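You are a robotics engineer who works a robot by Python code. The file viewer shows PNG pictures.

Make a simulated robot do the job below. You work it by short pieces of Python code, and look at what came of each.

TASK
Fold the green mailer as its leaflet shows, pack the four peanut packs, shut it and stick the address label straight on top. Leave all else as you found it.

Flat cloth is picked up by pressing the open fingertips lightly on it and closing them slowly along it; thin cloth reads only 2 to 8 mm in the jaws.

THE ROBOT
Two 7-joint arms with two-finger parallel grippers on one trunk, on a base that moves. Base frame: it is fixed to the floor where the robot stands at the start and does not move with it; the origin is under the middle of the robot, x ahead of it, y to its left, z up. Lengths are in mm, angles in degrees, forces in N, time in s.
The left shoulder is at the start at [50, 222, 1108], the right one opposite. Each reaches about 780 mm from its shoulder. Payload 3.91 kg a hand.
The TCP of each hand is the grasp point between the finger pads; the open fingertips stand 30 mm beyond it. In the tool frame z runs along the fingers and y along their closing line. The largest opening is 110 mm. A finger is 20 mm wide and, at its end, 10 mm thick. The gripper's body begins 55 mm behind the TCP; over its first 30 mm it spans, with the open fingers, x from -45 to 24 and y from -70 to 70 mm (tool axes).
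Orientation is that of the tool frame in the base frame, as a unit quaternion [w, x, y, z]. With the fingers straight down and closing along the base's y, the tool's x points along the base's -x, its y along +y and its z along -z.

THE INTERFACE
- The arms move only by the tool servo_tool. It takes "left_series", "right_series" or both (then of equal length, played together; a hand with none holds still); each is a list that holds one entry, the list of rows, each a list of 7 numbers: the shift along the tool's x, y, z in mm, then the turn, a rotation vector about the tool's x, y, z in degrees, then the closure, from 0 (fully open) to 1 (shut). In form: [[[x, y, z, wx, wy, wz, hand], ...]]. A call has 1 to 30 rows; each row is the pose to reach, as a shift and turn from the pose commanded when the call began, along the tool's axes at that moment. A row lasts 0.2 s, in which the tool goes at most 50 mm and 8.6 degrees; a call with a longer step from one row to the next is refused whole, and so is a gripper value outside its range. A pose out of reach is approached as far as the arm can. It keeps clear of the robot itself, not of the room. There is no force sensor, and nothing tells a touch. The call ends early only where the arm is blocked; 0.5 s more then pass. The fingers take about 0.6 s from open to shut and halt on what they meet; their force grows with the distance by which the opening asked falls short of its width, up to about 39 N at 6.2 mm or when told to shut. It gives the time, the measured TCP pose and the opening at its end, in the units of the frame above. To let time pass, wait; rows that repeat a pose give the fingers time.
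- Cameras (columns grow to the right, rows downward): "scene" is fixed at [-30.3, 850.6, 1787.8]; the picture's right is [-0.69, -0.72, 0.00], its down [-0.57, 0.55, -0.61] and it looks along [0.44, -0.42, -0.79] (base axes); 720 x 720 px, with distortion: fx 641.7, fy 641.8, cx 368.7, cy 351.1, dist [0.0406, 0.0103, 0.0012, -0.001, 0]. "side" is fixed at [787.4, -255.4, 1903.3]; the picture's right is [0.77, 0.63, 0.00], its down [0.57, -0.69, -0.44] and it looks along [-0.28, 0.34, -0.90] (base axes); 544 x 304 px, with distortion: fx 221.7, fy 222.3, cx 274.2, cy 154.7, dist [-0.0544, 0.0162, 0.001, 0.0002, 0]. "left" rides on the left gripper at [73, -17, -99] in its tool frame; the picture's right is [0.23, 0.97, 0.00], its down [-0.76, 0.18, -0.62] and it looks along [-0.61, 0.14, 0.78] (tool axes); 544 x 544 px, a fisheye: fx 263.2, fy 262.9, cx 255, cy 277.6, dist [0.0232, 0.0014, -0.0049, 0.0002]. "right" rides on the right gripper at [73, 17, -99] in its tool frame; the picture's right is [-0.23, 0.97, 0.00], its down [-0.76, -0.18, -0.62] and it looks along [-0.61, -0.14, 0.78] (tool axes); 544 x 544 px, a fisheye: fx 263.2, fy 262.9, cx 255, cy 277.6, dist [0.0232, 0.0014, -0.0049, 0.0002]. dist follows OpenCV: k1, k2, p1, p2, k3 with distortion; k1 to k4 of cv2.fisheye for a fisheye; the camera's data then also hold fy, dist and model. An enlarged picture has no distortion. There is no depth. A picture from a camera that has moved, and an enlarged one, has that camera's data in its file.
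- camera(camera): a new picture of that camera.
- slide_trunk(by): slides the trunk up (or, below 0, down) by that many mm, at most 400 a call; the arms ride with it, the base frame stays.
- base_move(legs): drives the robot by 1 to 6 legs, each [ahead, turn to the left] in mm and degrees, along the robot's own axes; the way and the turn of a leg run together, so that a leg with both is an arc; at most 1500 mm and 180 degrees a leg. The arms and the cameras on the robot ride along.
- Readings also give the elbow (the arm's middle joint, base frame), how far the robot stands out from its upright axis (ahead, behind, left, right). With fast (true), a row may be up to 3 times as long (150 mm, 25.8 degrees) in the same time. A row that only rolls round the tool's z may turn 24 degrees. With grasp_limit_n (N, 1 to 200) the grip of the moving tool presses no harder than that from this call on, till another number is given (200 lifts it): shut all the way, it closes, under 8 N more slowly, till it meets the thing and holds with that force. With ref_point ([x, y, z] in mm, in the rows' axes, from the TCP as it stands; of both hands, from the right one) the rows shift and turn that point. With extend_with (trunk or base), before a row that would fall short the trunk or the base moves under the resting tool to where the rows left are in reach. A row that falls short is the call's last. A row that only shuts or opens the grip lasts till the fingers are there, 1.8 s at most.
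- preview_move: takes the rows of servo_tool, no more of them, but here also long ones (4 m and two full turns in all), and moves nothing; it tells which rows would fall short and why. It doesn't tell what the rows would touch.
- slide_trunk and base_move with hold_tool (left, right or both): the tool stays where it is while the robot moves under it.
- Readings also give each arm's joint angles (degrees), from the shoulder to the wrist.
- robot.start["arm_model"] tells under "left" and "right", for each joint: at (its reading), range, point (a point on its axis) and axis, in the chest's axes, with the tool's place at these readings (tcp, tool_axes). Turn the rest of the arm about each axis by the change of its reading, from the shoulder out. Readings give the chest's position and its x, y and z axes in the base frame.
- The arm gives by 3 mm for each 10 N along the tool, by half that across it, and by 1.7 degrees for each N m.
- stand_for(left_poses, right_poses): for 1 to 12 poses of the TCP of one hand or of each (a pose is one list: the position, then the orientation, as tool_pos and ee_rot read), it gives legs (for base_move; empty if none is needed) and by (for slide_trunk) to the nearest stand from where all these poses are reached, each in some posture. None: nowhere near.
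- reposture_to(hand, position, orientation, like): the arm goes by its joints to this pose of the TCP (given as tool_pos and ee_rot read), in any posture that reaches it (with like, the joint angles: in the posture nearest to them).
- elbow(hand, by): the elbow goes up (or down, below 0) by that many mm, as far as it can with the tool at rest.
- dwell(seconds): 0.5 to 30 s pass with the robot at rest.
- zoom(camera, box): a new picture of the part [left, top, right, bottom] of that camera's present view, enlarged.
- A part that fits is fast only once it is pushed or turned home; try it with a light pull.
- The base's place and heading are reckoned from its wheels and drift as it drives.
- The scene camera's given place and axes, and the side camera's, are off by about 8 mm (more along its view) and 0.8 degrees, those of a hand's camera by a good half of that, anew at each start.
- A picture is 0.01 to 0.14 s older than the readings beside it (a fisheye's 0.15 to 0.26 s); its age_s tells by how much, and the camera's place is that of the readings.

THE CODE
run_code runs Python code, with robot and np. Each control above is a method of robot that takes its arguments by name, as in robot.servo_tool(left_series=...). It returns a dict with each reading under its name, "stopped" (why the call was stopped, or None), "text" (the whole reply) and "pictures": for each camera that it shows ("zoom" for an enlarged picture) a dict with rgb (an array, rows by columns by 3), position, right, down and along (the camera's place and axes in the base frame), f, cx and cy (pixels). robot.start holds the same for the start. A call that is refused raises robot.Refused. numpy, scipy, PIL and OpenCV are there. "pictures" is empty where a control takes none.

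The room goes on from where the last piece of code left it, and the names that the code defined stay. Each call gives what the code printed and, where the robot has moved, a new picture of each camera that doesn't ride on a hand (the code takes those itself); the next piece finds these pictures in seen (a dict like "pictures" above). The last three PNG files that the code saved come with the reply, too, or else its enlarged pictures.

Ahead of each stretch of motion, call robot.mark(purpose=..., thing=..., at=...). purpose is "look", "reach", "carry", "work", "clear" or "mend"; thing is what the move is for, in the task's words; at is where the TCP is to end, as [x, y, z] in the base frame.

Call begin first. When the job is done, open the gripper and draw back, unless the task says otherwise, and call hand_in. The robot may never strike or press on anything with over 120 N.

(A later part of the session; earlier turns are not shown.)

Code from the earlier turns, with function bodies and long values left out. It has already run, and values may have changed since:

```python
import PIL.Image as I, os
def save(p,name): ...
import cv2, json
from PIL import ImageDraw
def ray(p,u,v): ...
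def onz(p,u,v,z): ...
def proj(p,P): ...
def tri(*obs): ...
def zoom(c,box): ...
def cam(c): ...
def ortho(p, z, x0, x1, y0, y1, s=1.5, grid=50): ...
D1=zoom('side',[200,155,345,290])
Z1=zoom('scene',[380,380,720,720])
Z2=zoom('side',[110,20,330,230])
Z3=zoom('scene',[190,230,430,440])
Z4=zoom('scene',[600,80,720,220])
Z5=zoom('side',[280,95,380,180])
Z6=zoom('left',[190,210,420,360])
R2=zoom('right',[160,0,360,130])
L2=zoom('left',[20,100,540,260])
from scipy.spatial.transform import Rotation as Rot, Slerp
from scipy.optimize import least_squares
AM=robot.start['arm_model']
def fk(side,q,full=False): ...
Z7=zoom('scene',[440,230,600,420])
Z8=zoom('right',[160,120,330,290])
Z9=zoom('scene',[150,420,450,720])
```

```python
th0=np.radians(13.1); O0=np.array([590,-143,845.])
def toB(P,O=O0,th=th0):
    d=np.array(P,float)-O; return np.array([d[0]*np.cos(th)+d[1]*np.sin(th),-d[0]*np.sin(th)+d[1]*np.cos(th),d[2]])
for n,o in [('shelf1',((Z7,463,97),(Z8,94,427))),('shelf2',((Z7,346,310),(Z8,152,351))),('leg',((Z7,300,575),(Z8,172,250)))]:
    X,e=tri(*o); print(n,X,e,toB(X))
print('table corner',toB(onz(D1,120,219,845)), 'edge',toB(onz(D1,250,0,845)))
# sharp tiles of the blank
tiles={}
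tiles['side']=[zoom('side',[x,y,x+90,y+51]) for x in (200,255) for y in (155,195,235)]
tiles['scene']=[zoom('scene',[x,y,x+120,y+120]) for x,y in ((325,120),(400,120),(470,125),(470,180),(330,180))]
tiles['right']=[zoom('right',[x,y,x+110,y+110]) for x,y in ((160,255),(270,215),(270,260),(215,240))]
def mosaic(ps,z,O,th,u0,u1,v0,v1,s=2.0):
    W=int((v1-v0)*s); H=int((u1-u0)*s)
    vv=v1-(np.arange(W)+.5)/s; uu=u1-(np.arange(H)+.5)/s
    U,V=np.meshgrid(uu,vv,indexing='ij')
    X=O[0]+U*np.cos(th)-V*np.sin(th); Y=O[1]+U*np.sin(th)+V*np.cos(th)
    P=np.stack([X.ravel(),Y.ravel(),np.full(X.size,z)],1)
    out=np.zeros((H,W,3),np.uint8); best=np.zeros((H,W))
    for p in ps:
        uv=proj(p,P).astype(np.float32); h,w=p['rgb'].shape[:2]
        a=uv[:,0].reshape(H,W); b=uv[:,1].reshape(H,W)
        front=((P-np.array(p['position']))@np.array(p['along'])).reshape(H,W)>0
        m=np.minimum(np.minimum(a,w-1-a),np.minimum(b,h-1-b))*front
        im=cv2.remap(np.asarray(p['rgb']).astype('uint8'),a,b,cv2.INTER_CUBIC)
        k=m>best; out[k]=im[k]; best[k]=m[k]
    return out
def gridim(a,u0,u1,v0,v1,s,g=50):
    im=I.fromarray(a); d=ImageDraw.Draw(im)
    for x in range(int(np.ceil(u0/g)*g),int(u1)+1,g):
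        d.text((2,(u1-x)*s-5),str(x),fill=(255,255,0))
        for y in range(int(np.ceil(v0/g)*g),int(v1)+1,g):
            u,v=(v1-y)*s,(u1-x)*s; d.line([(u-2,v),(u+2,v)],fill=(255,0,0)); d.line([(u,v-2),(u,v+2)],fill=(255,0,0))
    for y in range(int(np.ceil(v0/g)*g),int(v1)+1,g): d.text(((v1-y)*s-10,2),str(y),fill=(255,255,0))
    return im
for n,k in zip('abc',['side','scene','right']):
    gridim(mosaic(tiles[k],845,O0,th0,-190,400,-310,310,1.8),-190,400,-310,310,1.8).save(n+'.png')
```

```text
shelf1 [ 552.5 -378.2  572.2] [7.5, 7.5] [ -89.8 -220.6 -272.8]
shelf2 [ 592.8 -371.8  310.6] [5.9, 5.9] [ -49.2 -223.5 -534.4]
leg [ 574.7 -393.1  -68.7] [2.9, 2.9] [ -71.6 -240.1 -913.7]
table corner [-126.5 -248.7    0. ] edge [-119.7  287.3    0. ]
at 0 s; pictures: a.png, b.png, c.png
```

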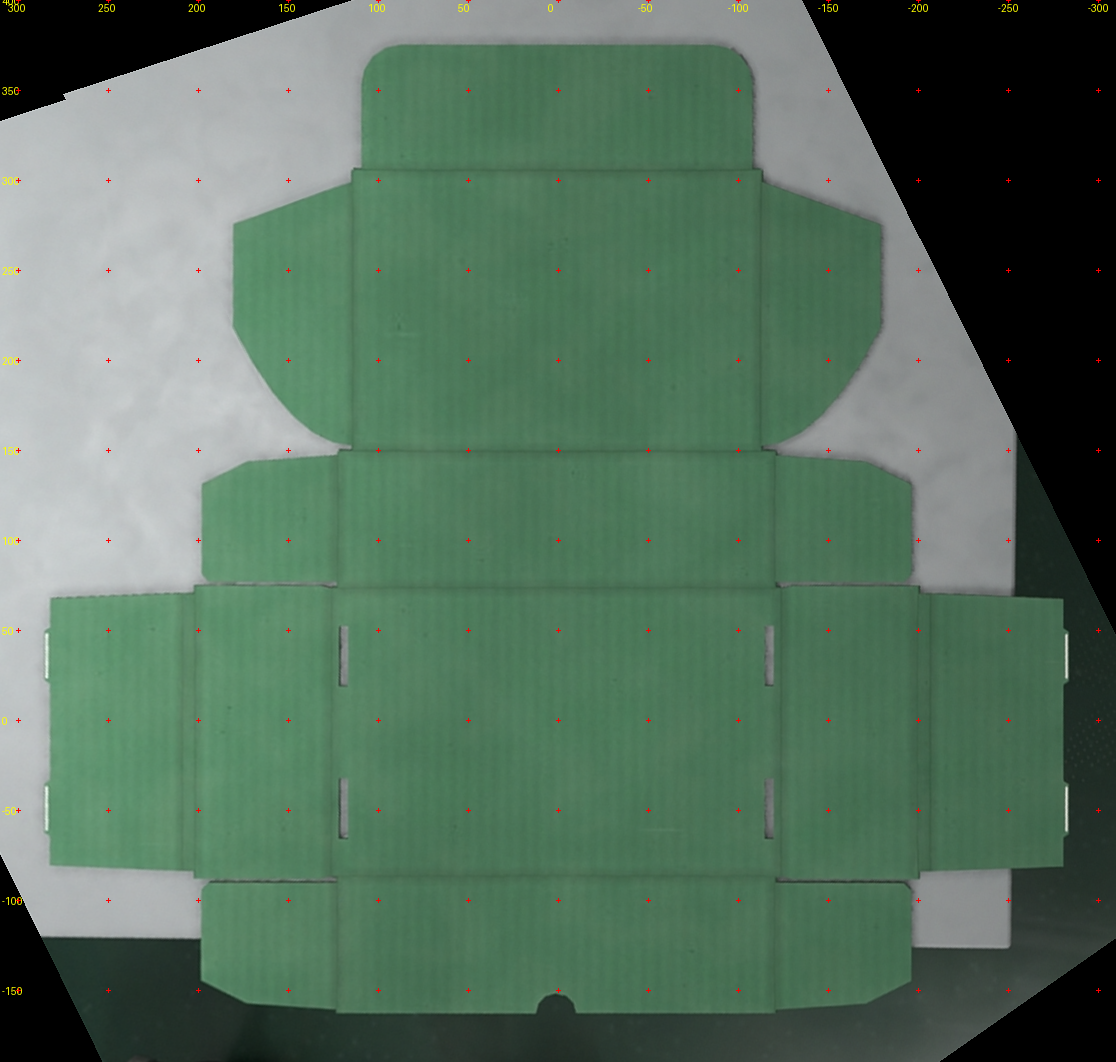

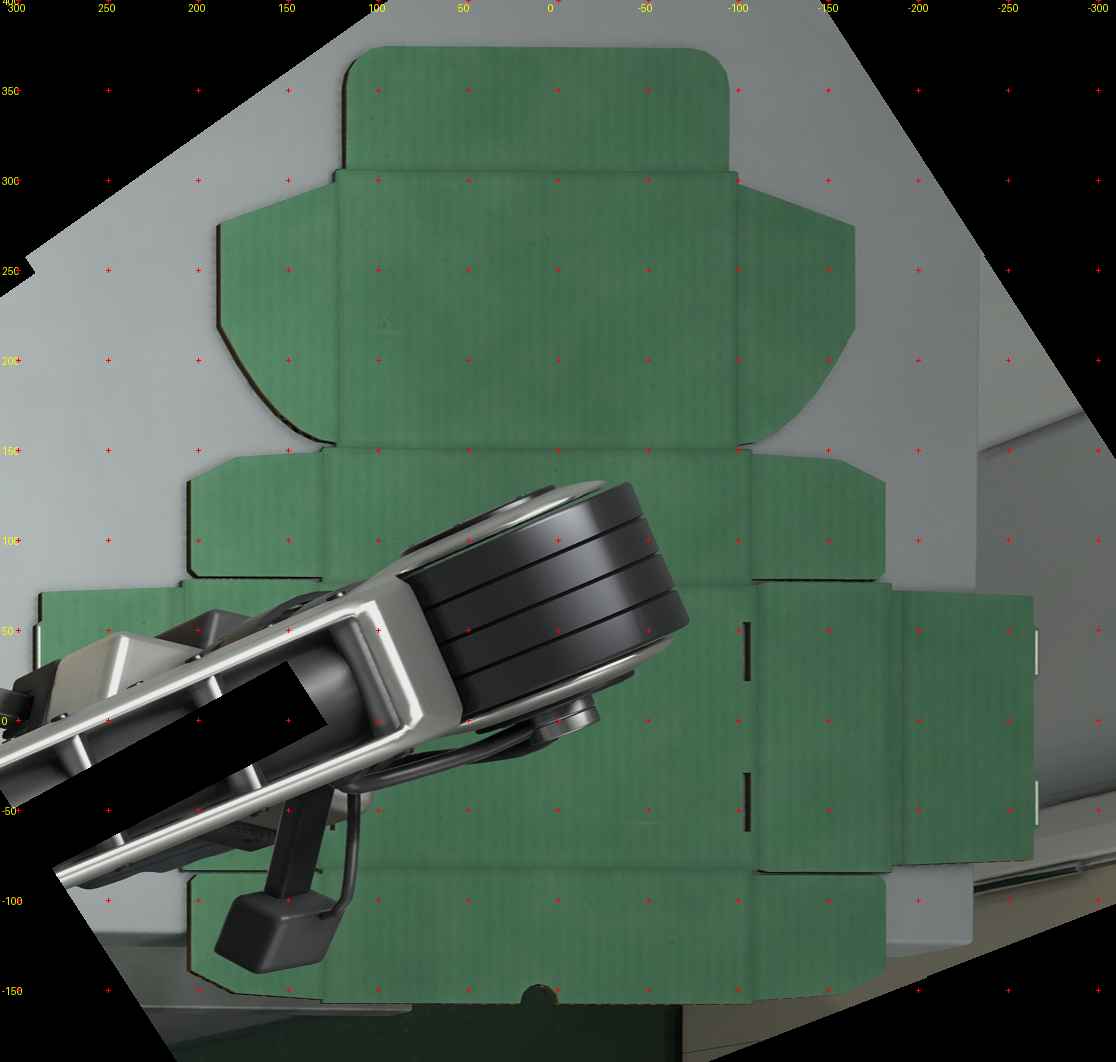

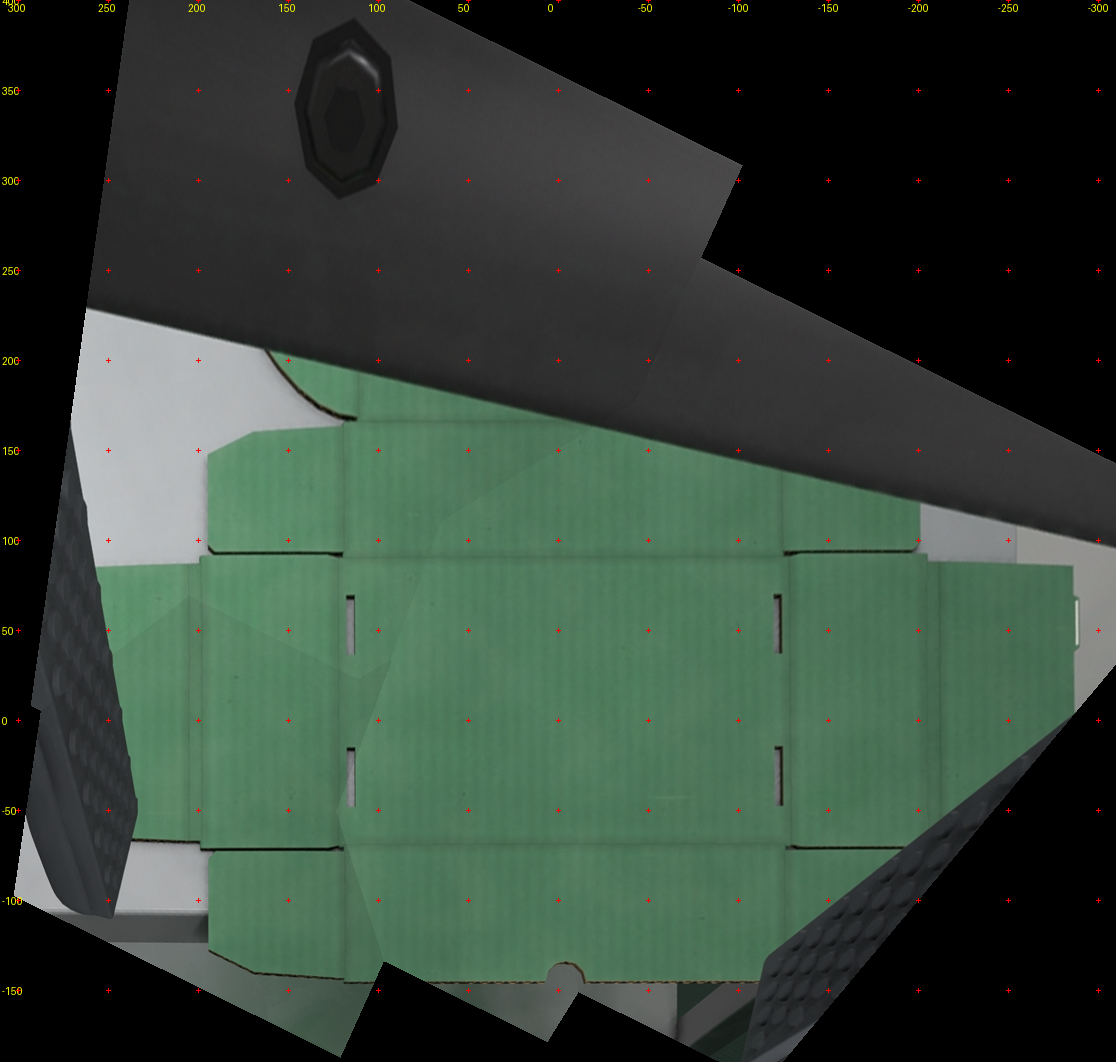

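```python
def unit(v): v=np.array(v,float); return v/np.linalg.norm(v)
def Tzx(z,x):
    z=unit(z); x=np.array(x,float); x=unit(x-z*(x@z)); return np.stack([x,np.cross(z,x),z],1)
def Tzy(z,y):
    z=unit(z); y=np.array(y,float); y=unit(y-z*(y@z)); return np.stack([np.cross(y,z),y,z],1)
def Rx(a): return Rot.from_euler('x',a,degrees=True).as_matrix()
def Ry(a): return Rot.from_euler('y',a,degrees=True).as_matrix()
def Rz(a): return Rot.from_euler('z',a,degrees=True).as_matrix()
LIM=np.array(AM['left']['range'])
def ik(side,P,T,q0,it=60,wn=1.0):
    q=np.array(q0,float); mid=LIM.mean(1); half=(LIM[:,1]-LIM[:,0])/2
    for k in range(it):
        p,t,pts,ax=fk(side,q,True)
        e=np.r_[(P-p)/200,Rot.from_matrix(T@t.T).as_rotvec()]
        J=np.vstack([np.cross(ax,p-pts).T/200,ax.T])
        Ji=J.T@np.linalg.inv(J@J.T+1e-3*np.eye(6))
        g=-((q-mid)/half)**5*0.15*wn*(k<it-8)
        dq=Ji@e+(np.eye(7)-Ji@J)@g
        n=np.abs(dq).max()
        if n>0.3: dq*=0.3/n
        q=np.clip(q+np.degrees(dq),LIM[:,0],LIM[:,1])
    p,t,pts,ax=fk(side,q,True)
    return q,np.linalg.norm(P-p),np.degrees(np.linalg.norm(Rot.from_matrix(T@t.T).as_rotvec())),pts
def margin(q): return np.minimum(q-LIM[:,0],LIM[:,1]-q).min()
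def tipPose(tip,T): return np.array(tip,float)-30*T[:,2],T
def about(pose,c,R): 
    c=np.array(c,float); return c+R@(pose[0]-c),R@pose[1]
def inchest(pose,st):
    u,v,h,z=st; R=Rz(-h); return R@(pose[0]-np.array([u,v,z])),R@pose[1]
def test(side,poses,st,q0=None):
    q=AM[side]['at'] if q0 is None else q0
    for n,ps in poses:
        P,T=inchest(ps,st); q,e,a,pts=ik(side,P,T,q)
        print(f'  {side[0]} {n:10s} err {e:5.1f} {a:4.1f} m {margin(q):5.1f}',np.round(q).astype(int),'wr',np.round(pts[5]).astype(int),'el',np.round(pts[3]).astype(int))
def Rposes(psi,flip):
    s,c=np.sin(np.radians(psi)),np.cos(np.radians(psi))
    T=Tzx([c,s,0],np.array([-s,c,0])*flip); p0=tipPose([-125,-45,1],T)
    return [('f90',about(p0,[-80,0,1],Ry(90))),('f45',about(p0,[-80,0,1],Ry(45))),('pinch',p0),('pre',(p0[0]-50*T[:,2],T)),('b35',about(p0,[80,0,1],Ry(35))),('b75',about(p0,[80,0,1],Ry(75))),('f70',about(p0,[-80,0,1],Ry(70))),('f110',about(p0,[-80,0,1],Ry(110)))]
for st in [(-450,190,-5,263),(-400,170,0,263)]:
  for flip in (1,-1):
    print(st,flip); test('right',Rposes(25,flip),st)
```

```text
(-450, 190, -5, 263) 1
  r f90        err   0.0  0.0 m  30.6 [ 77  67 -78 113 -76  76 -51] wr [ 397 -294  -18] el [ 183 -488  -27]
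  r f45        err   7.4  0.9 m   0.0 [  56   94  -83  144 -139   27  -31] wr [ 228 -313  -91] el [  51 -520    3]
  r pinch      err 212.6 62.5 m   0.0 [  96  -23 -147  144 -164  115  126] wr [  95  -89 -168] el [320 -96  13]
  r pre        err 237.6 69.5 m   0.0 [  86  -23 -147  144 -164  115  125] wr [  66  -89 -174] el [318 -96 -33]
  r b35        err  34.4  4.3 m   0.0 [  92   98 -101  144 -125   31  -41] wr [ 241 -326  -33] el [  28 -520   -5]
  r b75        err   0.0  0.0 m  35.2 [104  55 -84  94 -69  80 -57] wr [ 452 -290  129] el [ 231 -455   46]
  r f70        err   0.0  0.0 m  12.6 [ 74  80 -80 131 -91  56 -50] wr [ 314 -302  -32] el [ 117 -512  -16]
  r f110       err   0.0  0.0 m  26.6 [ 86  54 -91  92 -61  88 -54] wr [ 481 -287  -32] el [ 243 -450  -13]
(-450, 190, -5, 263) -1
  r f90        err   0.1 56.2 m   0.0 [  45   57  -38  113  -87   94 -172] wr [ 397 -294  -18] el [ 183 -465 -109]
  r f45        err   8.3  8.1 m   0.0 [ -15  106  -18  144 -164   20 -172] wr [ 228 -313  -90] el [  88 -510   67]
  r pinch      err 559.1 142.6 m   0.0 [ -59  114  -79  144 -164  115 -106] wr [ -62 -373 -113] el [ 140 -502   49]
  r pre        err 196.6 91.3 m   0.0 [  65  -23 -147  144 -109  115  -25] wr [   2  -89 -168] el [ 288  -96 -128]
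  r b35        err  35.3 43.5 m   0.0 [  65   99  -77  144 -132   25 -172] wr [ 239 -328  -37] el [  29 -519   15]
  r b75        err   0.1 60.6 m   0.0 [  75   46  -43   94  -87  100 -172] wr [ 452 -290  129] el [ 263 -428  -40]
  r f70        err   0.2 58.3 m   0.0 [  49   78  -54  131  -93   61 -172] wr [ 314 -301  -32] el [ 115 -511  -40]
  r f110       err   0.1 53.7 m   0.0 [  51   41  -37   92  -86  115 -172] wr [ 480 -287  -32] el [ 239 -410 -134]
(-400, 170, 0, 263) 1
  r f90        err   0.0  0.0 m  14.0 [ 70  80 -73 130 -77  72 -44] wr [ 320 -308  -18] el [ 116 -512  -17]
  r f45        err 115.6 14.2 m   0.0 [  86  118 -122  144 -141   27  -44] wr [ 160 -372 -117] el [ -75 -493   -1]
  r pinch      err   0.0  0.0 m  12.4 [  20   82 -105  132 -102  -70 -136] wr [  76 -308 -262] el [  66 -514  -60]
  r pre        err   0.0  0.0 m  13.9 [  -9   85  -85  130 -111  -75 -133] wr [  30 -329 -262] el [  45 -517  -43]
  r b35        err 168.0 20.3 m   0.0 [  31  138  -59  144  -53  -14 -108] wr [ 173 -403    1] el [ -47 -435  185]
  r b75        err   0.0  0.0 m  22.6 [-22 124  31 112 -45  57 -63] wr [ 375 -308  129] el [ 133 -462  157]
  r f70        err  18.6  2.4 m   0.0 [  8 104 -24 144 -94  38 -42] wr [ 245 -317  -33] el [  58 -513   68]
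  r f110       err   0.0  0.0 m  25.1 [ 66  66 -68 111 -67  90 -42] wr [ 404 -308  -32] el [ 178 -487  -48]
(-400, 170, 0, 263) -1
  r f90        err   0.1 49.0 m   0.0 [  26   69  -22  130  -84   87 -172] wr [ 320 -308  -18] el [ 116 -498  -92]
  r f45        err 119.6 32.0 m   0.0 [  59  114 -104  144 -164   21 -172] wr [ 154 -373 -120] el [ -41 -502   48]
  r pinch      err 186.9 69.2 m   0.0 [ 118  147 -147  127 -164  -45 -172] wr [ 119 -418 -213] el [-157 -393 -130]
  r pre        err 164.7 70.0 m   0.0 [ 111  147 -147  125 -164  -51 -172] wr [  91 -424 -224] el [-171 -393 -105]
  r b35        err 168.8 25.1 m   0.0 [  54  131  -79  144 -164    8 -172] wr [ 156 -412  -28] el [ -94 -460  108]
  r b75        err  11.9 18.2 m   0.0 [ -11  147   -2  111 -164  -46 -108] wr [ 373 -347  110] el [ 118 -385  241]
  r f70        err  20.5  2.5 m   0.0 [ -15  140  -16  144 -149   -1 -156] wr [ 246 -315  -30] el [ 128 -416  213]
  r f110       err  17.9 20.6 m   0.0 [ -39  147   -3  110 -164  -54 -103] wr [ 393 -353  -49] el [ 221 -385  182]
at 0 s; pictures: none, as the robot has not moved
```

```python
O0=np.array([590,-143,845.])+Rz(13.1)@np.array([-2,0,0])
def stand(d,turn=0,z=0):
    b=toB([d,0,1107.6+z],O0); return (b[0],b[1],turn-13.1,b[2])
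def Rposes(psi,v=-85):
    s,c=np.sin(np.radians(psi)),np.cos(np.radians(psi))
    T=Tzx([c,s,0],np.array([-s,c,0])); p0=tipPose([-127,v,1],T)
    return [('f90',about(p0,[-80,0,1],Ry(90))),('f60',about(p0,[-80,0,1],Ry(60))),('f30',about(p0,[-80,0,1],Ry(30))),('pinch',p0),('pre',(p0[0]-50*T[:,2],T)),('b20',about(p0,[80,0,1],Ry(20))),('b40',about(p0,[80,0,1],Ry(40))),('b75',about(p0,[80,0,1],Ry(75))),('f75',about(p0,[-80,0,1],Ry(75))),('f110',about(p0,[-80,0,1],Ry(110)))]
Lp=[('press',tipPose([130,95,3],Tzx([0,-.5,-.866],[0,-1,0]))),
    ('behind50',tipPose([135,105,40],Tzx([-.15,-.88,-.45],[0,0,1]))),
    ('behind110',tipPose([70,105,60],Tzx([-.15,-.88,-.45],[0,0,1]))),
    ('under',tipPose([0,265,8],Tzx([0,-.707,-.707],[0,0,1]))),
    ('wall',tipPose([0,120,20],Tzy([0,0,-1],[0,1,0])))]
Lp2=[('press',tipPose([130,95,3],Tzx([0,-.5,-.866],[-1,0,0]))),
    ('behind50',tipPose([135,105,40],Tzx([-.15,-.8,-.58],[-1,0,0]))),
    ('under',tipPose([0,265,8],Tzx([0,-.707,-.707],[-1,0,0]))),
    ('wall',tipPose([0,120,20],Tzx([0,0,-1],[-1,0,0])))]
for d in (60,100):
    st=stand(d); print(np.round(st)); test('right',Rposes(22),st); test('left',Lp,st); test('left',Lp2,st)
print({k:v for k,v in tiles['right'][0].items() if k!='rgb'})
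```

```text
[-482.  259.  -13.  263.]
  r f90        err   0.0  0.0 m  30.9 [ 85  56 -85  88 -72  84 -73] wr [ 488 -325  -11] el [ 232 -458  -14]
  r f60        err   0.0  0.0 m  28.1 [ 68  79 -75 116 -85  51 -76] wr [ 366 -353  -44] el [ 124 -510  -24]
  r f30        err   0.0  0.0 m  18.7 [  50   91  -81  125 -120    2  -66] wr [ 276 -374 -136] el [  63 -520   -7]
  r pinch      err   0.0  0.0 m  32.4 [  30   81  -83  112 -111  -43 -100] wr [ 244 -382 -262] el [  86 -513  -58]
  r pre        err   0.0  0.0 m  31.0 [  17   87  -76  113 -116  -51  -97] wr [ 203 -410 -262] el [  65 -518  -32]
  r b20        err   0.0  0.0 m  16.0 [ 28  95 -59 128 -92  -8 -96] wr [ 268 -376 -121] el [  56 -520   11]
  r b40        err   0.0  0.0 m  21.9 [ 42  82 -38 122 -88  43 -78] wr [ 337 -360    3] el [  96 -516  -28]
  r b75        err   0.0  0.0 m  25.9 [101  41 -81  64 -71  89 -79] wr [ 540 -312  135] el [ 281 -404   47]
  r f75        err   0.0  0.0 m  40.3 [ 79  68 -80 104 -78  69 -73] wr [ 425 -339  -19] el [ 179 -490  -22]
  r f110       err   0.0  0.0 m  15.9 [  92   38 -100   59  -59   99  -78] wr [ 572 -305  -26] el [ 297 -389    6]
  l press      err   0.0  0.0 m  22.3 [ 80  -1 -78  27 -81  68 -55] wr [608  86 -69] el [344 199 -47]
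  l behind50   err   0.7  0.2 m   5.9 [ 76   0 -60   8 -57  76 -94] wr [ 623  185 -123] el [341 204 -63]
  l behind110  err   0.0  0.0 m  45.0 [ 66  22 -65  62 -60  58 -69] wr [ 561  171 -103] el [ 312  317 -107]
  l under      err   0.0  0.0 m  41.5 [ 62  55 -72 103 -78  51 -43] wr [433 266 -99] el [216 456 -82]
  l wall       err   0.0  0.0 m  25.7 [  92    3  -98   65  -85   84 -105] wr [501 -27 -23] el [348 217   7]
  l press      err   0.0  0.0 m  22.2 [  80   -1  -76   27  -83   69 -145] wr [608  86 -69] el [343 199 -49]
  l behind50   err   0.6  1.0 m   0.0 [  78   -2  -57    8  -69   77 -172] wr [627 168 -95] el [343 195 -49]
  l under      err   0.0  0.0 m  40.5 [  53   53  -60  103  -83   57 -131] wr [433 266 -99] el [ 210  450 -108]
  l wall       err   0.0  0.0 m  25.8 [  92    3  -97   65  -86   84 -105] wr [501 -27 -23] el [348 217   5]
[-443.  250.  -13.  263.]
  r f90        err   0.0  0.0 m  31.9 [ 83  63 -82  99 -73  83 -68] wr [ 448 -325  -11] el [ 203 -477  -17]
  r f60        err   0.0  0.0 m  19.6 [ 65  86 -73 124 -86  49 -75] wr [ 326 -353  -44] el [  91 -517  -13]
  r f30        err   0.0  0.0 m  12.3 [  85   98 -118  132 -117    3  -74] wr [ 236 -374 -136] el [  23 -519   -7]
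  r pinch      err   0.0  0.0 m  27.6 [  32   85  -92  116 -111  -49 -104] wr [ 204 -382 -262] el [  75 -517  -41]
  r pre        err   0.0  0.0 m  27.3 [  13   90  -80  117 -116  -57 -101] wr [ 163 -410 -262] el [  57 -520  -16]
  r b20        err   0.0  0.0 m   9.7 [ 22 103 -60 134 -92 -17 -97] wr [ 228 -376 -121] el [  41 -516   48]
  r b40        err   0.0  0.0 m  13.8 [ 16  98 -20 130 -81  29 -79] wr [ 297 -360    3] el [  58 -518   38]
  r b75        err   0.0  0.0 m  26.1 [ 99  49 -78  78 -71  89 -73] wr [ 500 -312  135] el [ 257 -433   37]
  r f75        err   0.0  0.0 m  30.7 [ 76  74 -77 113 -79  68 -70] wr [ 385 -339  -19] el [ 147 -503  -20]
  r f110       err   0.0  0.0 m  18.8 [ 92  46 -99  75 -60  96 -71] wr [ 532 -305  -26] el [ 270 -423    6]
  l press      err   0.0  0.0 m  34.5 [ 78  11 -81  54 -85  65 -40] wr [568  86 -69] el [340 262 -57]
  l behind50   err   0.0  0.0 m  40.9 [ 66  18 -64  49 -58  63 -77] wr [ 584  185 -124] el [ 318  297 -107]
  l behind110  err   0.0  0.0 m  51.9 [ 63  29 -66  77 -63  53 -62] wr [ 521  171 -103] el [ 295  350 -114]
  l under      err   0.0  0.0 m  31.7 [ 59  61 -72 112 -81  48 -38] wr [393 266 -99] el [192 473 -77]
  l wall       err   0.0  0.0 m  29.5 [ 93   7 -99  78 -85  82 -96] wr [461 -27 -23] el [348 236  14]
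  l press      err   0.0  0.0 m  34.4 [  78   11  -79   54  -86   65 -130] wr [568  86 -69] el [339 262 -60]
  l behind50   err   0.0  0.0 m  19.4 [  67   15  -57   49  -74   69 -153] wr [588 168 -95] el [ 323  283 -104]
  l under      err   0.0  0.0 m  31.7 [  49   59  -60  112  -85   54 -127] wr [393 266 -99] el [ 186  467 -103]
  l wall       err   0.0  0.0 m  29.6 [ 93   7 -98  78 -86  83 -96] wr [461 -27 -23] el [348 237  12]
{'position': array([ 197.3,  -50.9, 1259.1]), 'right': array([0.2, 1. , 0. ]), 'down': array([ 0.8, -0.2,  0.6]), 'along': array([ 0.6, -0.1, -0.8]), 'f': 1211.1, 'cx': 472.4, 'cy': 108.6, 'age_s': 0.188}
at 0 s; pictures: none, as the robot has not moved
```

```python
def q2T(q): return Rot.from_quat([q[1],q[2],q[3],q[0]]).as_matrix()
def T2q(T): q=Rot.from_matrix(T).as_quat(); return [float(q[3]),float(q[0]),float(q[1]),float(q[2])]
last=robot.start
def meas(side,r=None):
    r=r or last; return np.array(r[side+'_tool_pos'],float),q2T(r[side+'_ee_rot'])
cmd={s:meas(s) for s in ('left','right')}; grip={'left':0.0,'right':0.0}
def sync(*sides):
    for s in sides: cmd[s]=meas(s)
def ang(A,B): return np.degrees(np.linalg.norm(Rot.from_matrix(A.T@B).as_rotvec()))
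def lerp(a,b,t):
    rv=Rot.from_matrix(a[1].T@b[1]).as_rotvec()
    return (a[0]+(b[0]-a[0])*t, a[1]@Rot.from_rotvec(rv*t).as_matrix(), a[2]+(b[2]-a[2])*t)
def dense(side,keys,start=None):
    cur=start or (cmd[side][0],cmd[side][1],grip[side]); out=[cur]
    for k in keys:
        k=(np.array(k[0],float),k[1],k[2] if len(k)>2 and k[2] is not None else out[-1][2]); out.append(k)
    return out
def resample(ks,v=35,w=7,n=None,smooth=0):
    for _ in range(smooth):   # Chaikin corner cutting
        o=[ks[0]]
        for i in range(len(ks)-1):
            if i>0: o.append(lerp(ks[i],ks[i+1],.25))
            if i<len(ks)-2: o.append(lerp(ks[i],ks[i+1],.75))
        o.append(ks[-1]); ks=o
    c=np.array([max(np.linalg.norm(b[0]-a[0])/v,ang(a[1],b[1])/w,abs(b[2]-a[2])/0.35,1e-6) for a,b in zip(ks,ks[1:])])
    s=np.r_[0,np.cumsum(c)]; n=n or max(1,int(np.ceil(s[-1]-1e-3)))
    out=[]
    for j in range(1,n+1):
        t=s[-1]*j/n; i=min(np.searchsorted(s,t,side='left')-1,len(c)-1); i=max(i,0)
        out.append(lerp(ks[i],ks[i+1],min(1,(t-s[i])/c[i])))
    return out
def torows(base,ps):
    P,T=base[0],base[1]
    return [[float(x) for x in np.r_[T.T@(p[0]-P),np.degrees(Rot.from_matrix(T.T@p[1]).as_rotvec()),np.clip(p[2],0,1)]] for p in ps]
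def report():
    for s in ('left','right'):
        P,T=meas(s); print(f' {s}: pos',P,'box',toBox(P),'d',(Rz(-BOX['th'])@(P-cmd[s][0])).round(1),'da %.1f'%ang(T,cmd[s][1]),'w',last[s+'_grip_width'],'q',np.round(last[s+'_joint angles']).astype(int))
def play(left=None,right=None,quiet=False,**kw):
    global last
    ps={k:list(v) for k,v in (('left',left),('right',right)) if v}
    n=max(len(v) for v in ps.values())
    for k in ps: ps[k]+= [ps[k][-1]]*(n-len(ps[k]))
    nch=int(np.ceil(n/30)); sz=int(np.ceil(n/nch))
    for i in range(0,n,sz):
        r=robot.servo_tool(**{k+'_series':[torows(cmd[k],v[i:i+sz])] for k,v in ps.items()},**kw); last=r
        for k,v in ps.items():
            e=v[i:i+sz][-1]; cmd[k]=(e[0],e[1]); grip[k]=e[2]
        if r['stopped']:
            print('STOPPED',r['stopped']); print(r['text']); report(); return False
    if not quiet: print('t',r['time_s'],'rows',n); report()
    return True
def prev(left=None,right=None):
    ps={k:list(v) for k,v in (('left',left),('right',right)) if v}
    n=max(len(v) for v in ps.values())
    for k in ps:
        ps[k]+= [ps[k][-1]]*(n-len(ps[k]))
        if n>30: ps[k]=[ps[k][int(round(j))] for j in np.linspace(n/30-1,n-1,30)]
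    r=robot.preview_move(**{k+'_series':[torows(cmd[k],v)] for k,v in ps.items()}); print(n,'rows:',r['text']); return r
BOX={'O':np.array([588.,-143.5,845.]),'th':13.1}
def toBox(P): return Rz(-BOX['th'])@(np.array(P,float)-BOX['O'])
def W(p): return BOX['O']+Rz(BOX['th'])@np.array(p,float)
def WP(pose,g=None): return (W(pose[0]),Rz(BOX['th'])@pose[1],g if g is not None else (pose[2] if len(pose)>2 else None))
def BP(pose): return (toBox(pose[0]),Rz(-BOX['th'])@pose[1])
# ---- blank model (u away, v left, w up); flat outlines
TK=2.4
def panels(a=None,w0=0.0):
    d=dict(f=0,b=0,lid=0,tuck=0); a=dict(d,**(a or {})); out={}
    def H(c,R): 
        M=np.eye(4); M[:3,:3]=R; c=np.array(c,float); M[:3,3]=c-R@c; return M
    h=TK/2
    Mf=H([-80.25,0,h],Ry(a['f'])); Mb=H([80.25,0,h],Ry(-a['b'])); Ml=Mb@H([156.3,0,h],Ry(-a['lid'])); Mt=Ml@H([312.2,0,h],Ry(-a['tuck']))
    out['base']=(np.eye(4),[(-80.25,-124.7),(80.25,-124.7),(80.25,124.7),(-80.25,124.7)])
    out['front']=(Mf,[(-80.25,-121.7),(-80.25,121.7),(-156.4,121.7),(-156.4,11),(-148.6,7.8),(-145.4,0),(-148.6,-7.8),(-156.4,-11),(-156.4,-121.7)])
    out['back']=(Mb,[(80.25,-121.7),(156.3,-121.7),(156.3,121.7),(80.25,121.7)])
    out['lid']=(Ml,[(156.3,-113.9),(312.2,-113.9),(312.2,113.9),(156.3,113.9)])
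    out['tuck']=(Mt,[(312.2,-108.5),(360,-108.5),(375,-102),(381.6,-87),(381.6,87),(375,102),(360,108.5),(312.2,108.5)])
    for s,n in ((1,'L'),(-1,'R')):
        g=lambda k:a.get(k+n,0)
        hx=lambda v,k:H([0,s*v,h],Rx(s*g(k)))
        m=lambda pts:[(x,s*y) for x,y in pts]
        out['fe'+n]=(Mf@hx(121.7,'fe'),m([(-83.3,121.7),(-83.3,193),(-87,197.2),(-138,197.2),(-150.5,172),(-154.5,121.7)]))
        out['be'+n]=(Mb@hx(121.7,'be'),m([(83.3,121.7),(83.3,193),(87,197.2),(138,197.2),(150.5,172),(154.5,121.7)]))
        M1=hx(124.7,'w'); M2=M1@hx(201.5,'s'); M3=M2@hx(208,'i')
        out['w'+n]=(M1,m([(-81.5,124.7),(81.5,124.7),(81.5,201.5),(-81.5,201.5)]))
        out['s'+n]=(M2,m([(-77,201.5),(77,201.5),(77,208),(-77,208)]))
        out['i'+n]=(M3,m([(-77,208),(77,208),(74.3,281.5),(57,281.5),(56,284.5),(29,284.5),(28,281.5),(-28,281.5),(-29,284.5),(-56,284.5),(-57,281.5),(-74.3,281.5)]))
        out['fl'+n]=(Ml@hx(113.9,'fl'),m([(159.5,113.9),(161,124),(167,137),(178,150),(200,166),(225.5,180.3),(282.5,180.3),(305,113.9)]))
        for k,(x0,x1) in enumerate(((25.5,58.9),(-58.9,-25.5))):
            out['slot%d'%k+n]=(np.eye(4),m([(x0,115.7),(x1,115.7),(x1,120.7),(x0,120.7)]))
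    return out
def pts3(M,poly,w=TK):
    p=np.array([[x,y,w,1] for x,y in poly]); return (p@M.T)[:,:3]
def overlay(p,a=None,M0=None,sc=1,col=(255,0,255),extra=None,names=None,w=TK):
    im=I.fromarray(np.asarray(p['rgb']).astype('uint8'))
    if sc!=1: im=im.resize((int(im.width*sc),int(im.height*sc)),I.BICUBIC)
    d=ImageDraw.Draw(im)
    for n,(M,poly) in panels(a).items():
        if names and n not in names: continue
        if M0 is not None: M=M0@M
        q=pts3(M,poly,w); q=np.vstack([q,q[:1]])
        q=np.vstack([np.linspace(x,y,8) for x,y in zip(q,q[1:])])
        Q=np.array([W(x) for x in q]); ok=(Q-p['position'])@p['along']>5
        uv=(proj(p,Q)+.5)*sc-.5
        for i in range(len(uv)-1):
            if ok[i] and ok[i+1]: d.line([tuple(uv[i]),tuple(uv[i+1])],fill=col)
    return im
views=[]
def addview(c,p,frame=0):
    p=dict(p); p['cam']=c; p['frame']=frame
    if c in ('left','right'): p['tool']=meas(c)
    views.append(p); return p
for k in tiles:
    for p in tiles[k]: addview(k,p)
for b in ([0,160,110,270],[40,220,150,330]): addview('left',zoom('left',b))
# finger pictures for the hand cameras' mounts
FL=[addview('left',zoom('left',b),-1) for b in ([95,185,185,275],[325,230,415,320])]
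FR=[addview('right',zoom('right',b),-1) for b in ([115,240,205,330],[330,205,420,295])]
def fingerov(p,side):
    P,T=p['tool']; im=I.fromarray(np.asarray(p['rgb']).astype('uint8')); d=ImageDraw.Draw(im); w=p.get('gw',110)/2
    for s in (-1,1):
        q=np.array([[10,s*w,-40],[10,s*w,30],[-10,s*w,30],[-10,s*w,-40]]); uv=proj(p,P+q@T.T); d.line([tuple(x) for x in uv],fill=(255,0,255))
    return im
m=I.new('RGB',(1088,1088))
for i,p in enumerate(FL+FR): m.paste(fingerov(p,p['cam']),((i%2)*544,(i//2)*544))
m.save('a.png'); overlay(views[-5]).save('b.png'); overlay(views[-6]).save('c.png')
```

```text
at 0 s; pictures: a.png, b.png, c.png
```

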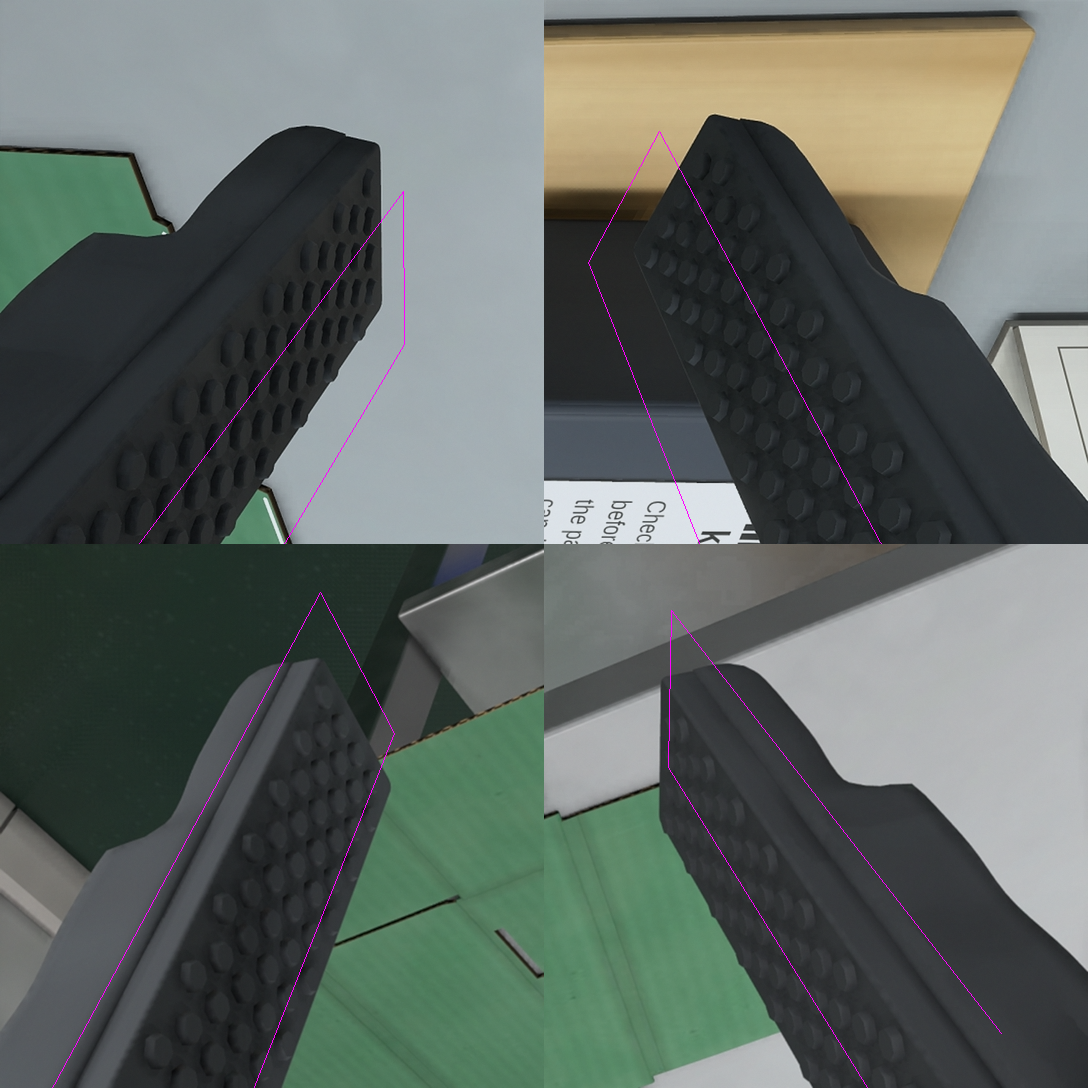

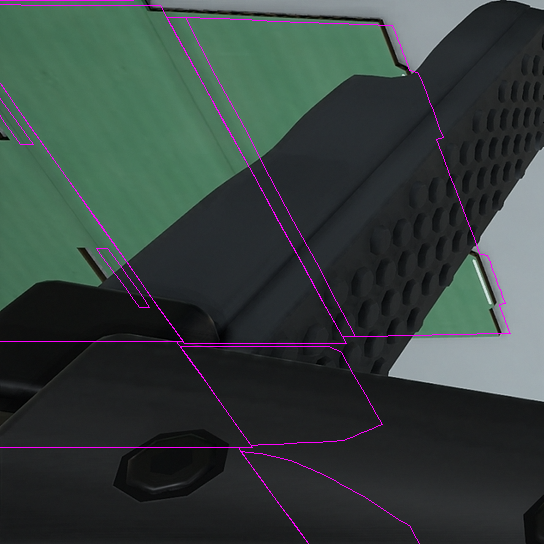

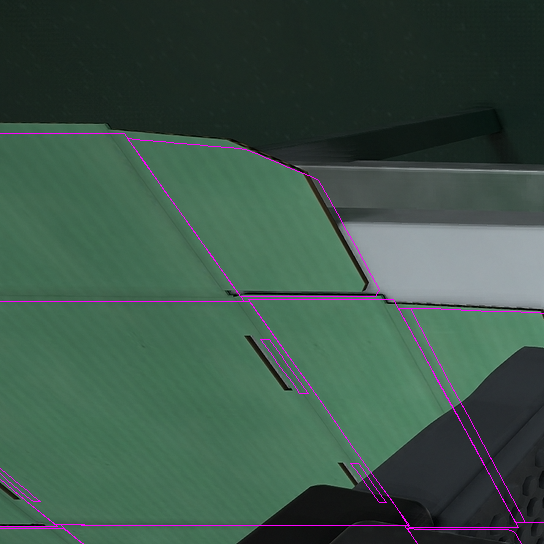

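```python
CAL={c:np.zeros(6) for c in ('left','right','scene','side')}   # mm, deg
FRAME={0:np.zeros(3)}  # pose of older odometry frames in the present one (x,y,deg)
def corr(p,cal=None,fr=None):
    c=p['cam']; k=(cal or CAL)[c]; q=dict(p); dR=Rot.from_rotvec(np.radians(k[3:])).as_matrix()
    pos=np.array(p['position'],float); A=np.stack([p['right'],p['down'],p['along']],1)
    U_,_,V_=np.linalg.svd(A); A=U_@V_
    if c in ('left','right'):
        T=p['tool'][1]; pos=pos+T@k[:3]; A=T@dR@T.T@A
    else: pos=pos+k[:3]; A=dR@A
    if fr is not None: R=Rz(fr[2]); pos=R@pos+np.array([fr[0],fr[1],0]); A=R@A
    q['position']=pos; q['right'],q['down'],q['along']=A.T; return q
SEG=[((-156.4,15),(-156.4,118)),((-154.2,126),(-150.8,168)),((-148.5,176),(-140,193)),((-134,197.2),(-91,197.2)),
     ((-76.8,213),(-74.5,277)),((-72,281.5),(-60,281.5)),((-24,281.5),(0,281.5)),((0,281.5),(24,281.5)),((60,281.5),(72,281.5)),((74.5,277),(76.8,213)),
     ((91,197.2),(134,197.2)),((140,193),(148.5,176)),((150.8,168),(152.8,143)),((230,180.3),(279,180.3)),((283.8,176.5),(303.6,118)),((318,108.5),(356,108.5)),((381.6,83),(381.6,0))]
def edgemeas(q,O,th,sc,off,rng):
    im=np.asarray(q['rgb']).astype(np.float32); g=im[...,1]-(im[...,0]+im[...,2])/2; h,w=g.shape; R=Rz(th); out=[]
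    ts=np.arange(-rng-3,rng+3.01,0.25)
    for si,(a,b) in enumerate(SEG):
        a=np.array(a,float); b=np.array(b,float); t=unit(b-a); n=np.array([-t[1],t[0]]); L=np.linalg.norm(b-a)
        for s in (1,-1):
            for f in np.linspace(0,1,max(2,int(L/9))):
                c=(a+(b-a)*f+n*off[si])*sc*[1,s]; nn=n*[1,s]
                pp=c+ts[:,None]*nn; P=O+np.c_[pp,np.full(len(ts),TK)]@R.T
                if ((P-q['position'])@q['along']).min()<20: continue
                uv=proj(q,P).astype(np.float32)
                if uv.min()<2 or uv[:,0].max()>w-3 or uv[:,1].max()>h-3: continue
                pr=cv2.remap(g,uv[None,:,0],uv[None,:,1],cv2.INTER_LINEAR)[0]
                gi=np.median(pr[:10]); go=np.median(pr[-10:])
                if gi<26 or gi-go<20: continue
                k=np.argmax(pr<(gi+min(go,gi*.25))/2)
                if k<8 or k>len(ts)-8: continue
                u=uv[k-1]*.5+uv[k]*.5
                # reject occluding (dark) things: they must not be black far outside
                ex=im[int(uv[-1,1]),int(uv[-1,0])]
                out.append((si,s,u[0],u[1]))
    return out
FING=[(FL[0],(10,-1),(380,143)),(FL[0],(-10,-1),(381,302)),(FL[1],(10,1),(167,113)),(FL[1],(-10,1),(90,252)),
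      (FR[0],(10,-1),(317,113)),(FR[0],(-10,-1),(391,243)),(FR[1],(10,1),(117,133)),(FR[1],(-10,1),(116,282))]
NS=len(SEG); SA=np.array([s[0] for s in SEG],float); SN=np.array([[-unit(np.subtract(b,a))[1],unit(np.subtract(b,a))[0]] for a,b in SEG])
def unpack(x):
    cal={c:x[6*i:6*i+6] for i,c in enumerate(('left','right','scene','side'))}
    return cal,x[24:27],x[27],x[28],x[29:32],x[32:35],x[35:35+NS],x[35+NS:].reshape(-1,6)
X=np.r_[np.zeros(24),588,-143.5,843,13.1,1.0,np.zeros(3),np.zeros(3),np.zeros(NS)]
CUR=0; poses_id={}
def vq(p,cal,fr,pe):
    q=corr(p,cal,fr if p['frame']!=CUR and p['frame']>=0 else None)
    if p['cam'] in ('left','right') and p['frame']>=0:
        e=pe[poses_id[(p['cam'],tuple(np.round(p['tool'][0],1)))]]; dR=Rot.from_rotvec(np.radians(e[3:])).as_matrix()
        c=p['tool'][0]; q['position']=c+dR@(q['position']-c)+e[:3]
        for k in ('right','down','along'): q[k]=dR@q[k]
    return q
def resid(x,obs,detail=False):
    cal,O,th,sc,fr,fg,off,pe=unpack(x); r=[]; det=[]
    for p,(m,rays) in obs:
        q=vq(p,cal,fr,pe); A=np.stack([q['right'],q['down'],q['along']],1); d=rays@A.T
        P=q['position']+d*((O[2]+TK-q['position'][2])/d[:,2])[:,None]
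        b=((P-O)@Rz(th))[:,:2]/sc; si=m[:,0].astype(int); b[:,1]*=m[:,1]
        e=((b-SA[si])*SN[si]).sum(1)-off[si]; r.append(e/0.6); det.append((p['cam'],len(e),round(float(np.median(np.abs(e))),2)))
    for p,(fx,s),uv in FING:
        q=corr(p,cal); P,T=p['tool']; pt=P+T@np.array([fx*(1+fg[0]/10),s*(p.get('gw',110)/2+fg[1]),30+fg[2]])
        e=(proj(q,pt)[0]-uv)*np.linalg.norm(pt-q['position'])/q['f']; r.append(e/0.25); det.append(np.round(e,1))
    pri=[cal['left']/[3,3,3,.3,.3,.3],cal['right']/[3,3,3,.3,.3,.3],cal['scene']/[7,7,9,.5,.5,.5],cal['side']/[7,7,9,.5,.5,.5],[(sc-1)/.02],fr/[4,4,.5],fg/[.7,.7,.7],off/.5,(pe/[.3,.3,.3,.06,.06,.06]).ravel()]
    if detail: return det
    r=np.concatenate(r); r=np.sign(r)*np.sqrt(2*np.log1p(r*r/2))*0.7
    return np.r_[r,np.concatenate(pri)]
def BA(rngs=(16,8,4,3)):
    global X,CAL
    for p in views:
        if p['cam'] in ('left','right') and p['frame']>=0:
            k=(p['cam'],tuple(np.round(p['tool'][0],1)))
            if k not in poses_id: poses_id[k]=len(poses_id); X=np.r_[X,np.zeros(6)]
    for rng in rngs:
        cal,O,th,sc,fr,fg,off,pe=unpack(X); obs=[]
        for p in views:
            if p['frame']<0: continue
            m=np.array(edgemeas(vq(p,cal,fr,pe),O,th,sc,off,rng))
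            if len(m)==0: continue
            ide=dict(p,position=np.zeros(3),right=np.array([1,0,0]),down=np.array([0,1,0]),along=np.array([0,0,1]))
            obs.append((p,(m,np.array([ray(ide,a,b)[1] for a,b in m[:,2:]]))))
        s=least_squares(resid,X,args=(obs,),max_nfev=25,x_scale='jac'); X=s.x
    cal,O,th,sc,fr,fg,off,pe=unpack(X); CAL={k:v.copy() for k,v in cal.items()}
    sd=np.sqrt(np.diag(np.linalg.inv(s.jac.T@s.jac)))
    with np.printoptions(precision=2,suppress=True):
        print(cal); print('O',O,'th %.2f sc %.4f'%(th,sc),'sd',sd[24:29],'fr',fr,'fg',fg); print('off',off); print(resid(X,obs,True)); print(pe)
    BOX['O']=O.copy(); BOX['th']=th
BA()
```

```text
{'left': array([-7.48, -0.26,  5.72,  0.18,  0.01, -0.44]), 'right': array([ 7.47,  1.83,  1.51, -0.16, -0.3 , -0.01]), 'scene': array([ 1.21, -0.53, -3.54, -0.46, -0.17,  0.1 ]), 'side': array([-0.34,  1.2 , -6.86,  0.27, -0.23,  0.11])}
O [ 589.62 -139.38  849.89] th 13.20 sc 0.9869 sd [1.77 1.22 2.15 0.13 0.  ] fr [0. 0. 0.] fg [-0.09  0.81 -0.46]
off [-0.33 -0.11  0.05  0.02  0.13 -0.03  0.    0.04  0.   -0.13 -0.01 -0.29
 -0.38 -0.24  0.09  0.22  0.4 ]
[('side', 36, 0.13), ('side', 22, 0.11), ('side', 38, 0.12), ('side', 36, 0.13), ('side', 22, 0.14), ('side', 39, 0.13), ('scene', 53, 0.12), ('scene', 28, 0.12), ('scene', 50, 0.11), ('scene', 40, 0.15), ('scene', 31, 0.12), ('right', 22, 0.14), ('right', 22, 0.12), ('right', 13, 0.12), ('right', 5, 0.13), ('left', 21, 0.1), ('left', 9, 0.09), array([-0. ,  0.2]), array([0.1, 1.1]), array([ 0.1, -0.1]), array([-0.2, -0.1]), array([0.1, 0. ]), array([-0.1,  0.2]), array([ 0.1, -0.1]), array([-0. , -0.5])]
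[[-0.01 -0.03  0.02  0.01 -0.02 -0.01]
 [ 0.01  0.03 -0.01  0.    0.    0.01]]
at 0 s; pictures: none, as the robot has not moved
```

```python
robot.mark(purpose='reach',thing='green mailer',at=[361,-66,1159])
last=robot.base_move(legs=[[90,0]]); print(last['text']); sync('left','right')
CUR=1
for k,bs in (('side',[[x,y,x+90,y+51] for x in (200,255) for y in (155,195,235)]),):
    pass
pr=cam('right'); pl=cam('left'); m=I.new('RGB',(1088,544)); m.paste(I.fromarray(pl['rgb']),(0,0)); m.paste(I.fromarray(pr['rgb']),(544,0)); m.save('a.png')
```

```text
time_s: 1.4
left_tool_pos: [461.7, 283.5, 1042.7]
left_ee_rot: [-0.001, -0.002, 1.0, -0.001]
left_grip_width: 110.1
left_joint angles: [91.3, 63.9, -65.8, 114.7, -78.2, 112.6, -126.7]
left_elbow: [286.7, 483.5, 1119.3]
right_tool_pos: [363.8, -65.3, 1158.9]
right_ee_rot: [0.0, -0.001, 1.0, 0.0]
right_grip_width: 110.0
right_joint angles: [110.5, 22.5, -59.9, 111.6, -55.2, 115.2, -77.6]
right_elbow: [405.3, -319.6, 1215.8]
trunk travel left (down, up): [-350.0, 132.0]
robot x, y, heading: [90.7, 5.3, 0.1]
stands out: [419.0, 293.0, 550.0, 386.0]
chest position: [92.7, 0.8, 1107.5]
chest axes: [[1.0, 0.0027, -0.0002], [-0.0027, 1.0, 0.0], [0.0002, 0.0, 1.0]]
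at 1 s; pictures: scene, side, a.png
```

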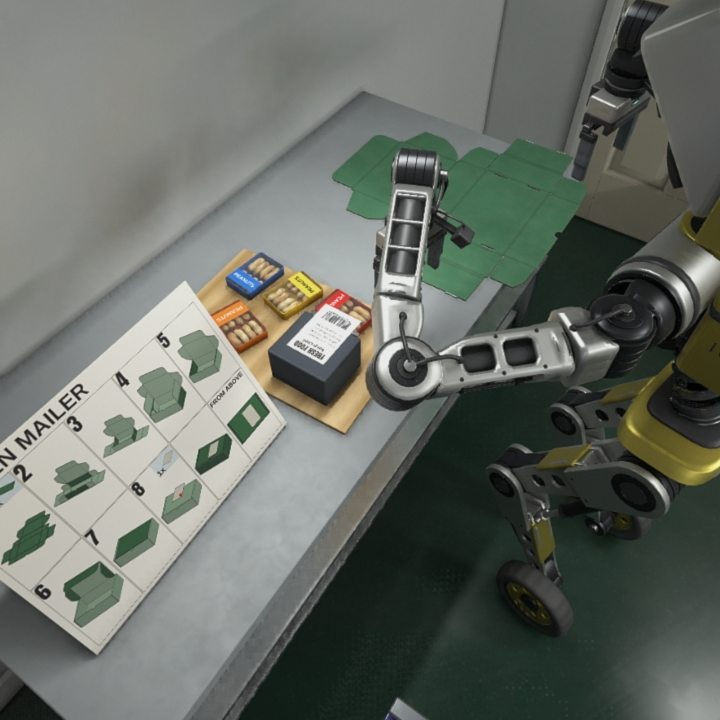

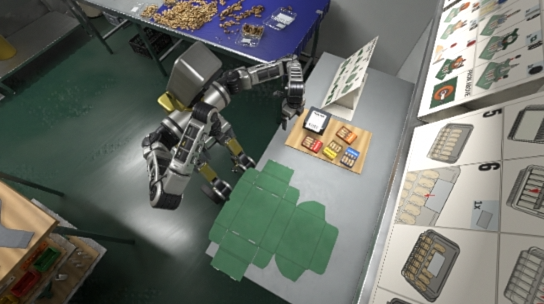

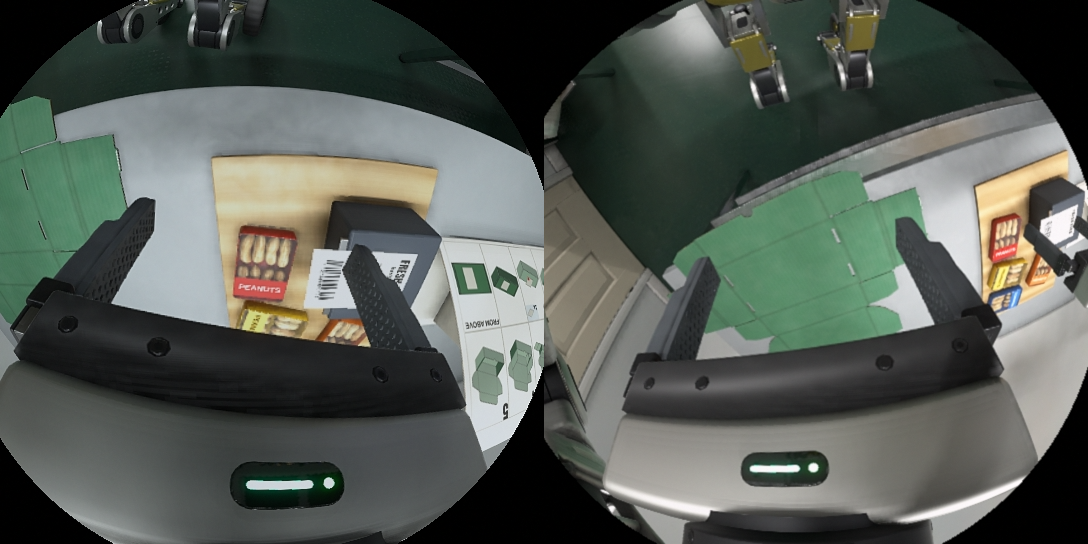

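```python
for b in ([130,190,250,310],[240,160,360,280],[260,240,380,360],[160,260,280,380]): addview('right',zoom('right',b),1)
for b in ([0,85,130,215],[20,150,150,280]): addview('left',zoom('left',b),1)
PK1=[addview('left',zoom('left',b),-1) for b in ([215,215,335,345],[295,190,450,345])]
BA((6,3))
SC=X[28]; print(SC)
psi=22; s_,c_=np.sin(np.radians(psi)),np.cos(np.radians(psi))
TR0=Tzx([c_,s_,0],[-s_,c_,0]); UF=-80.25*SC; UB=80.25*SC
PIN=tipPose([-127,-85,1.2],TR0)
PRE=(PIN[0]-48*TR0[:,2],TR0)
v1=about(PIN,[UF,0,1.2],Ry(55)); v1=(v1[0]+[-70,-10,95],v1[1])
v2=about(PIN,[UF,0,1.2],Ry(15)); v2=(v2[0]+[-60,-25,20],v2[1])
pr_=resample(dense('right',[WP(v1,0.3),WP(v2,0.6),WP(PRE,0.62)]),v=40,w=7.5,smooth=2)
print(len(pr_),[toBox(p[0]).round().tolist() for p in pr_])
r=prev(right=pr_)
arc=[WP(PIN,1)]+[WP(about(PIN,[UB,0,1.2],Ry(a)),1) for a in range(7,71,7)]
r=prev(right=pr_[2::2]+[pr_[-1]]+arc+[WP(about(PIN,[UF,0,1.2],Ry(a)),1) for a in (70,90,110)])
```

```text
{'left': array([-7.54, -0.01,  5.56,  0.31,  0.01, -0.5 ]), 'right': array([ 7.52,  1.7 ,  1.62, -0.21, -0.35, -0.01]), 'scene': array([ 1.78, -0.21, -3.87, -0.49, -0.18,  0.09]), 'side': array([-0.17,  0.58, -6.76,  0.29, -0.24,  0.1 ])}
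O [ 591.51 -138.15  849.99] th 13.29 sc 0.9870 sd [1.33 0.88 1.87 0.12 0.  ] fr [1.31 0.45 0.1 ] fg [-0.14  0.81 -0.46]
off [-0.38 -0.14  0.03  0.08  0.16 -0.01  0.01 -0.    0.03 -0.14  0.02 -0.24
 -0.39 -0.21  0.04  0.26  0.37]
[('side', 36, 0.13), ('side', 22, 0.11), ('side', 38, 0.14), ('side', 36, 0.13), ('side', 22, 0.16), ('side', 39, 0.12), ('scene', 53, 0.12), ('scene', 28, 0.13), ('scene', 50, 0.13), ('scene', 40, 0.13), ('scene', 31, 0.14), ('right', 24, 0.08), ('right', 22, 0.15), ('right', 13, 0.11), ('right', 5, 0.09), ('left', 21, 0.13), ('left', 9, 0.08), ('right', 27, 0.09), ('right', 19, 0.09), ('right', 17, 0.03), ('right', 16, 0.12), ('left', 31, 0.11), ('left', 14, 0.14), array([0., 0.]), array([0.1, 0.8]), array([-0. , -0.1]), array([-0.2, -0.2]), array([0.1, 0.1]), array([-0.1,  0.2]), array([ 0.1, -0.1]), array([-0. , -0.6])]
[[ 0.05 -0.13 -0.04 -0.03 -0.01 -0.02]
 [-0.05  0.13 -0.09  0.03  0.01 -0.  ]
 [-0.09  0.08  0.01  0.04 -0.01  0.01]
 [ 0.08 -0.09  0.13 -0.04 -0.    0.02]]
0.9869673840389217
17 [[-204.0, 102.0, 295.0], [-203.0, 80.0, 281.0], [-201.0, 59.0, 266.0], [-200.0, 37.0, 252.0], [-199.0, 16.0, 238.0], [-198.0, -6.0, 224.0], [-197.0, -27.0, 208.0], [-197.0, -49.0, 191.0], [-196.0, -69.0, 174.0], [-197.0, -88.0, 153.0], [-199.0, -103.0, 129.0], [-201.0, -113.0, 106.0], [-205.0, -116.0, 84.0], [-207.0, -118.0, 63.0], [-209.0, -119.0, 41.0], [-206.0, -118.0, 21.0], [-199.0, -114.0, 1.0]]
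17 rows: right hand would fall short: row 16, 17 (row 16: joint 3, 7 at its end (1 is at the shoulder); short by 19.0 mm and 7.0 degrees; another posture of the arm reaches the last pose; with extend_with the robot looks for a place from which the rows are in reach)
23 rows: right hand would fall short: row 8, 9, 10, 11, 12 (row 8: joint 3, 7 at its end (1 is at the shoulder); short by 40.0 mm and 15.0 degrees; another posture of the arm reaches the last pose; with extend_with the robot looks for a place from which the rows are in reach)
at 1 s; pictures: scene, side, 055_zoom.png, 056_zoom.png, 057_zoom.png
```

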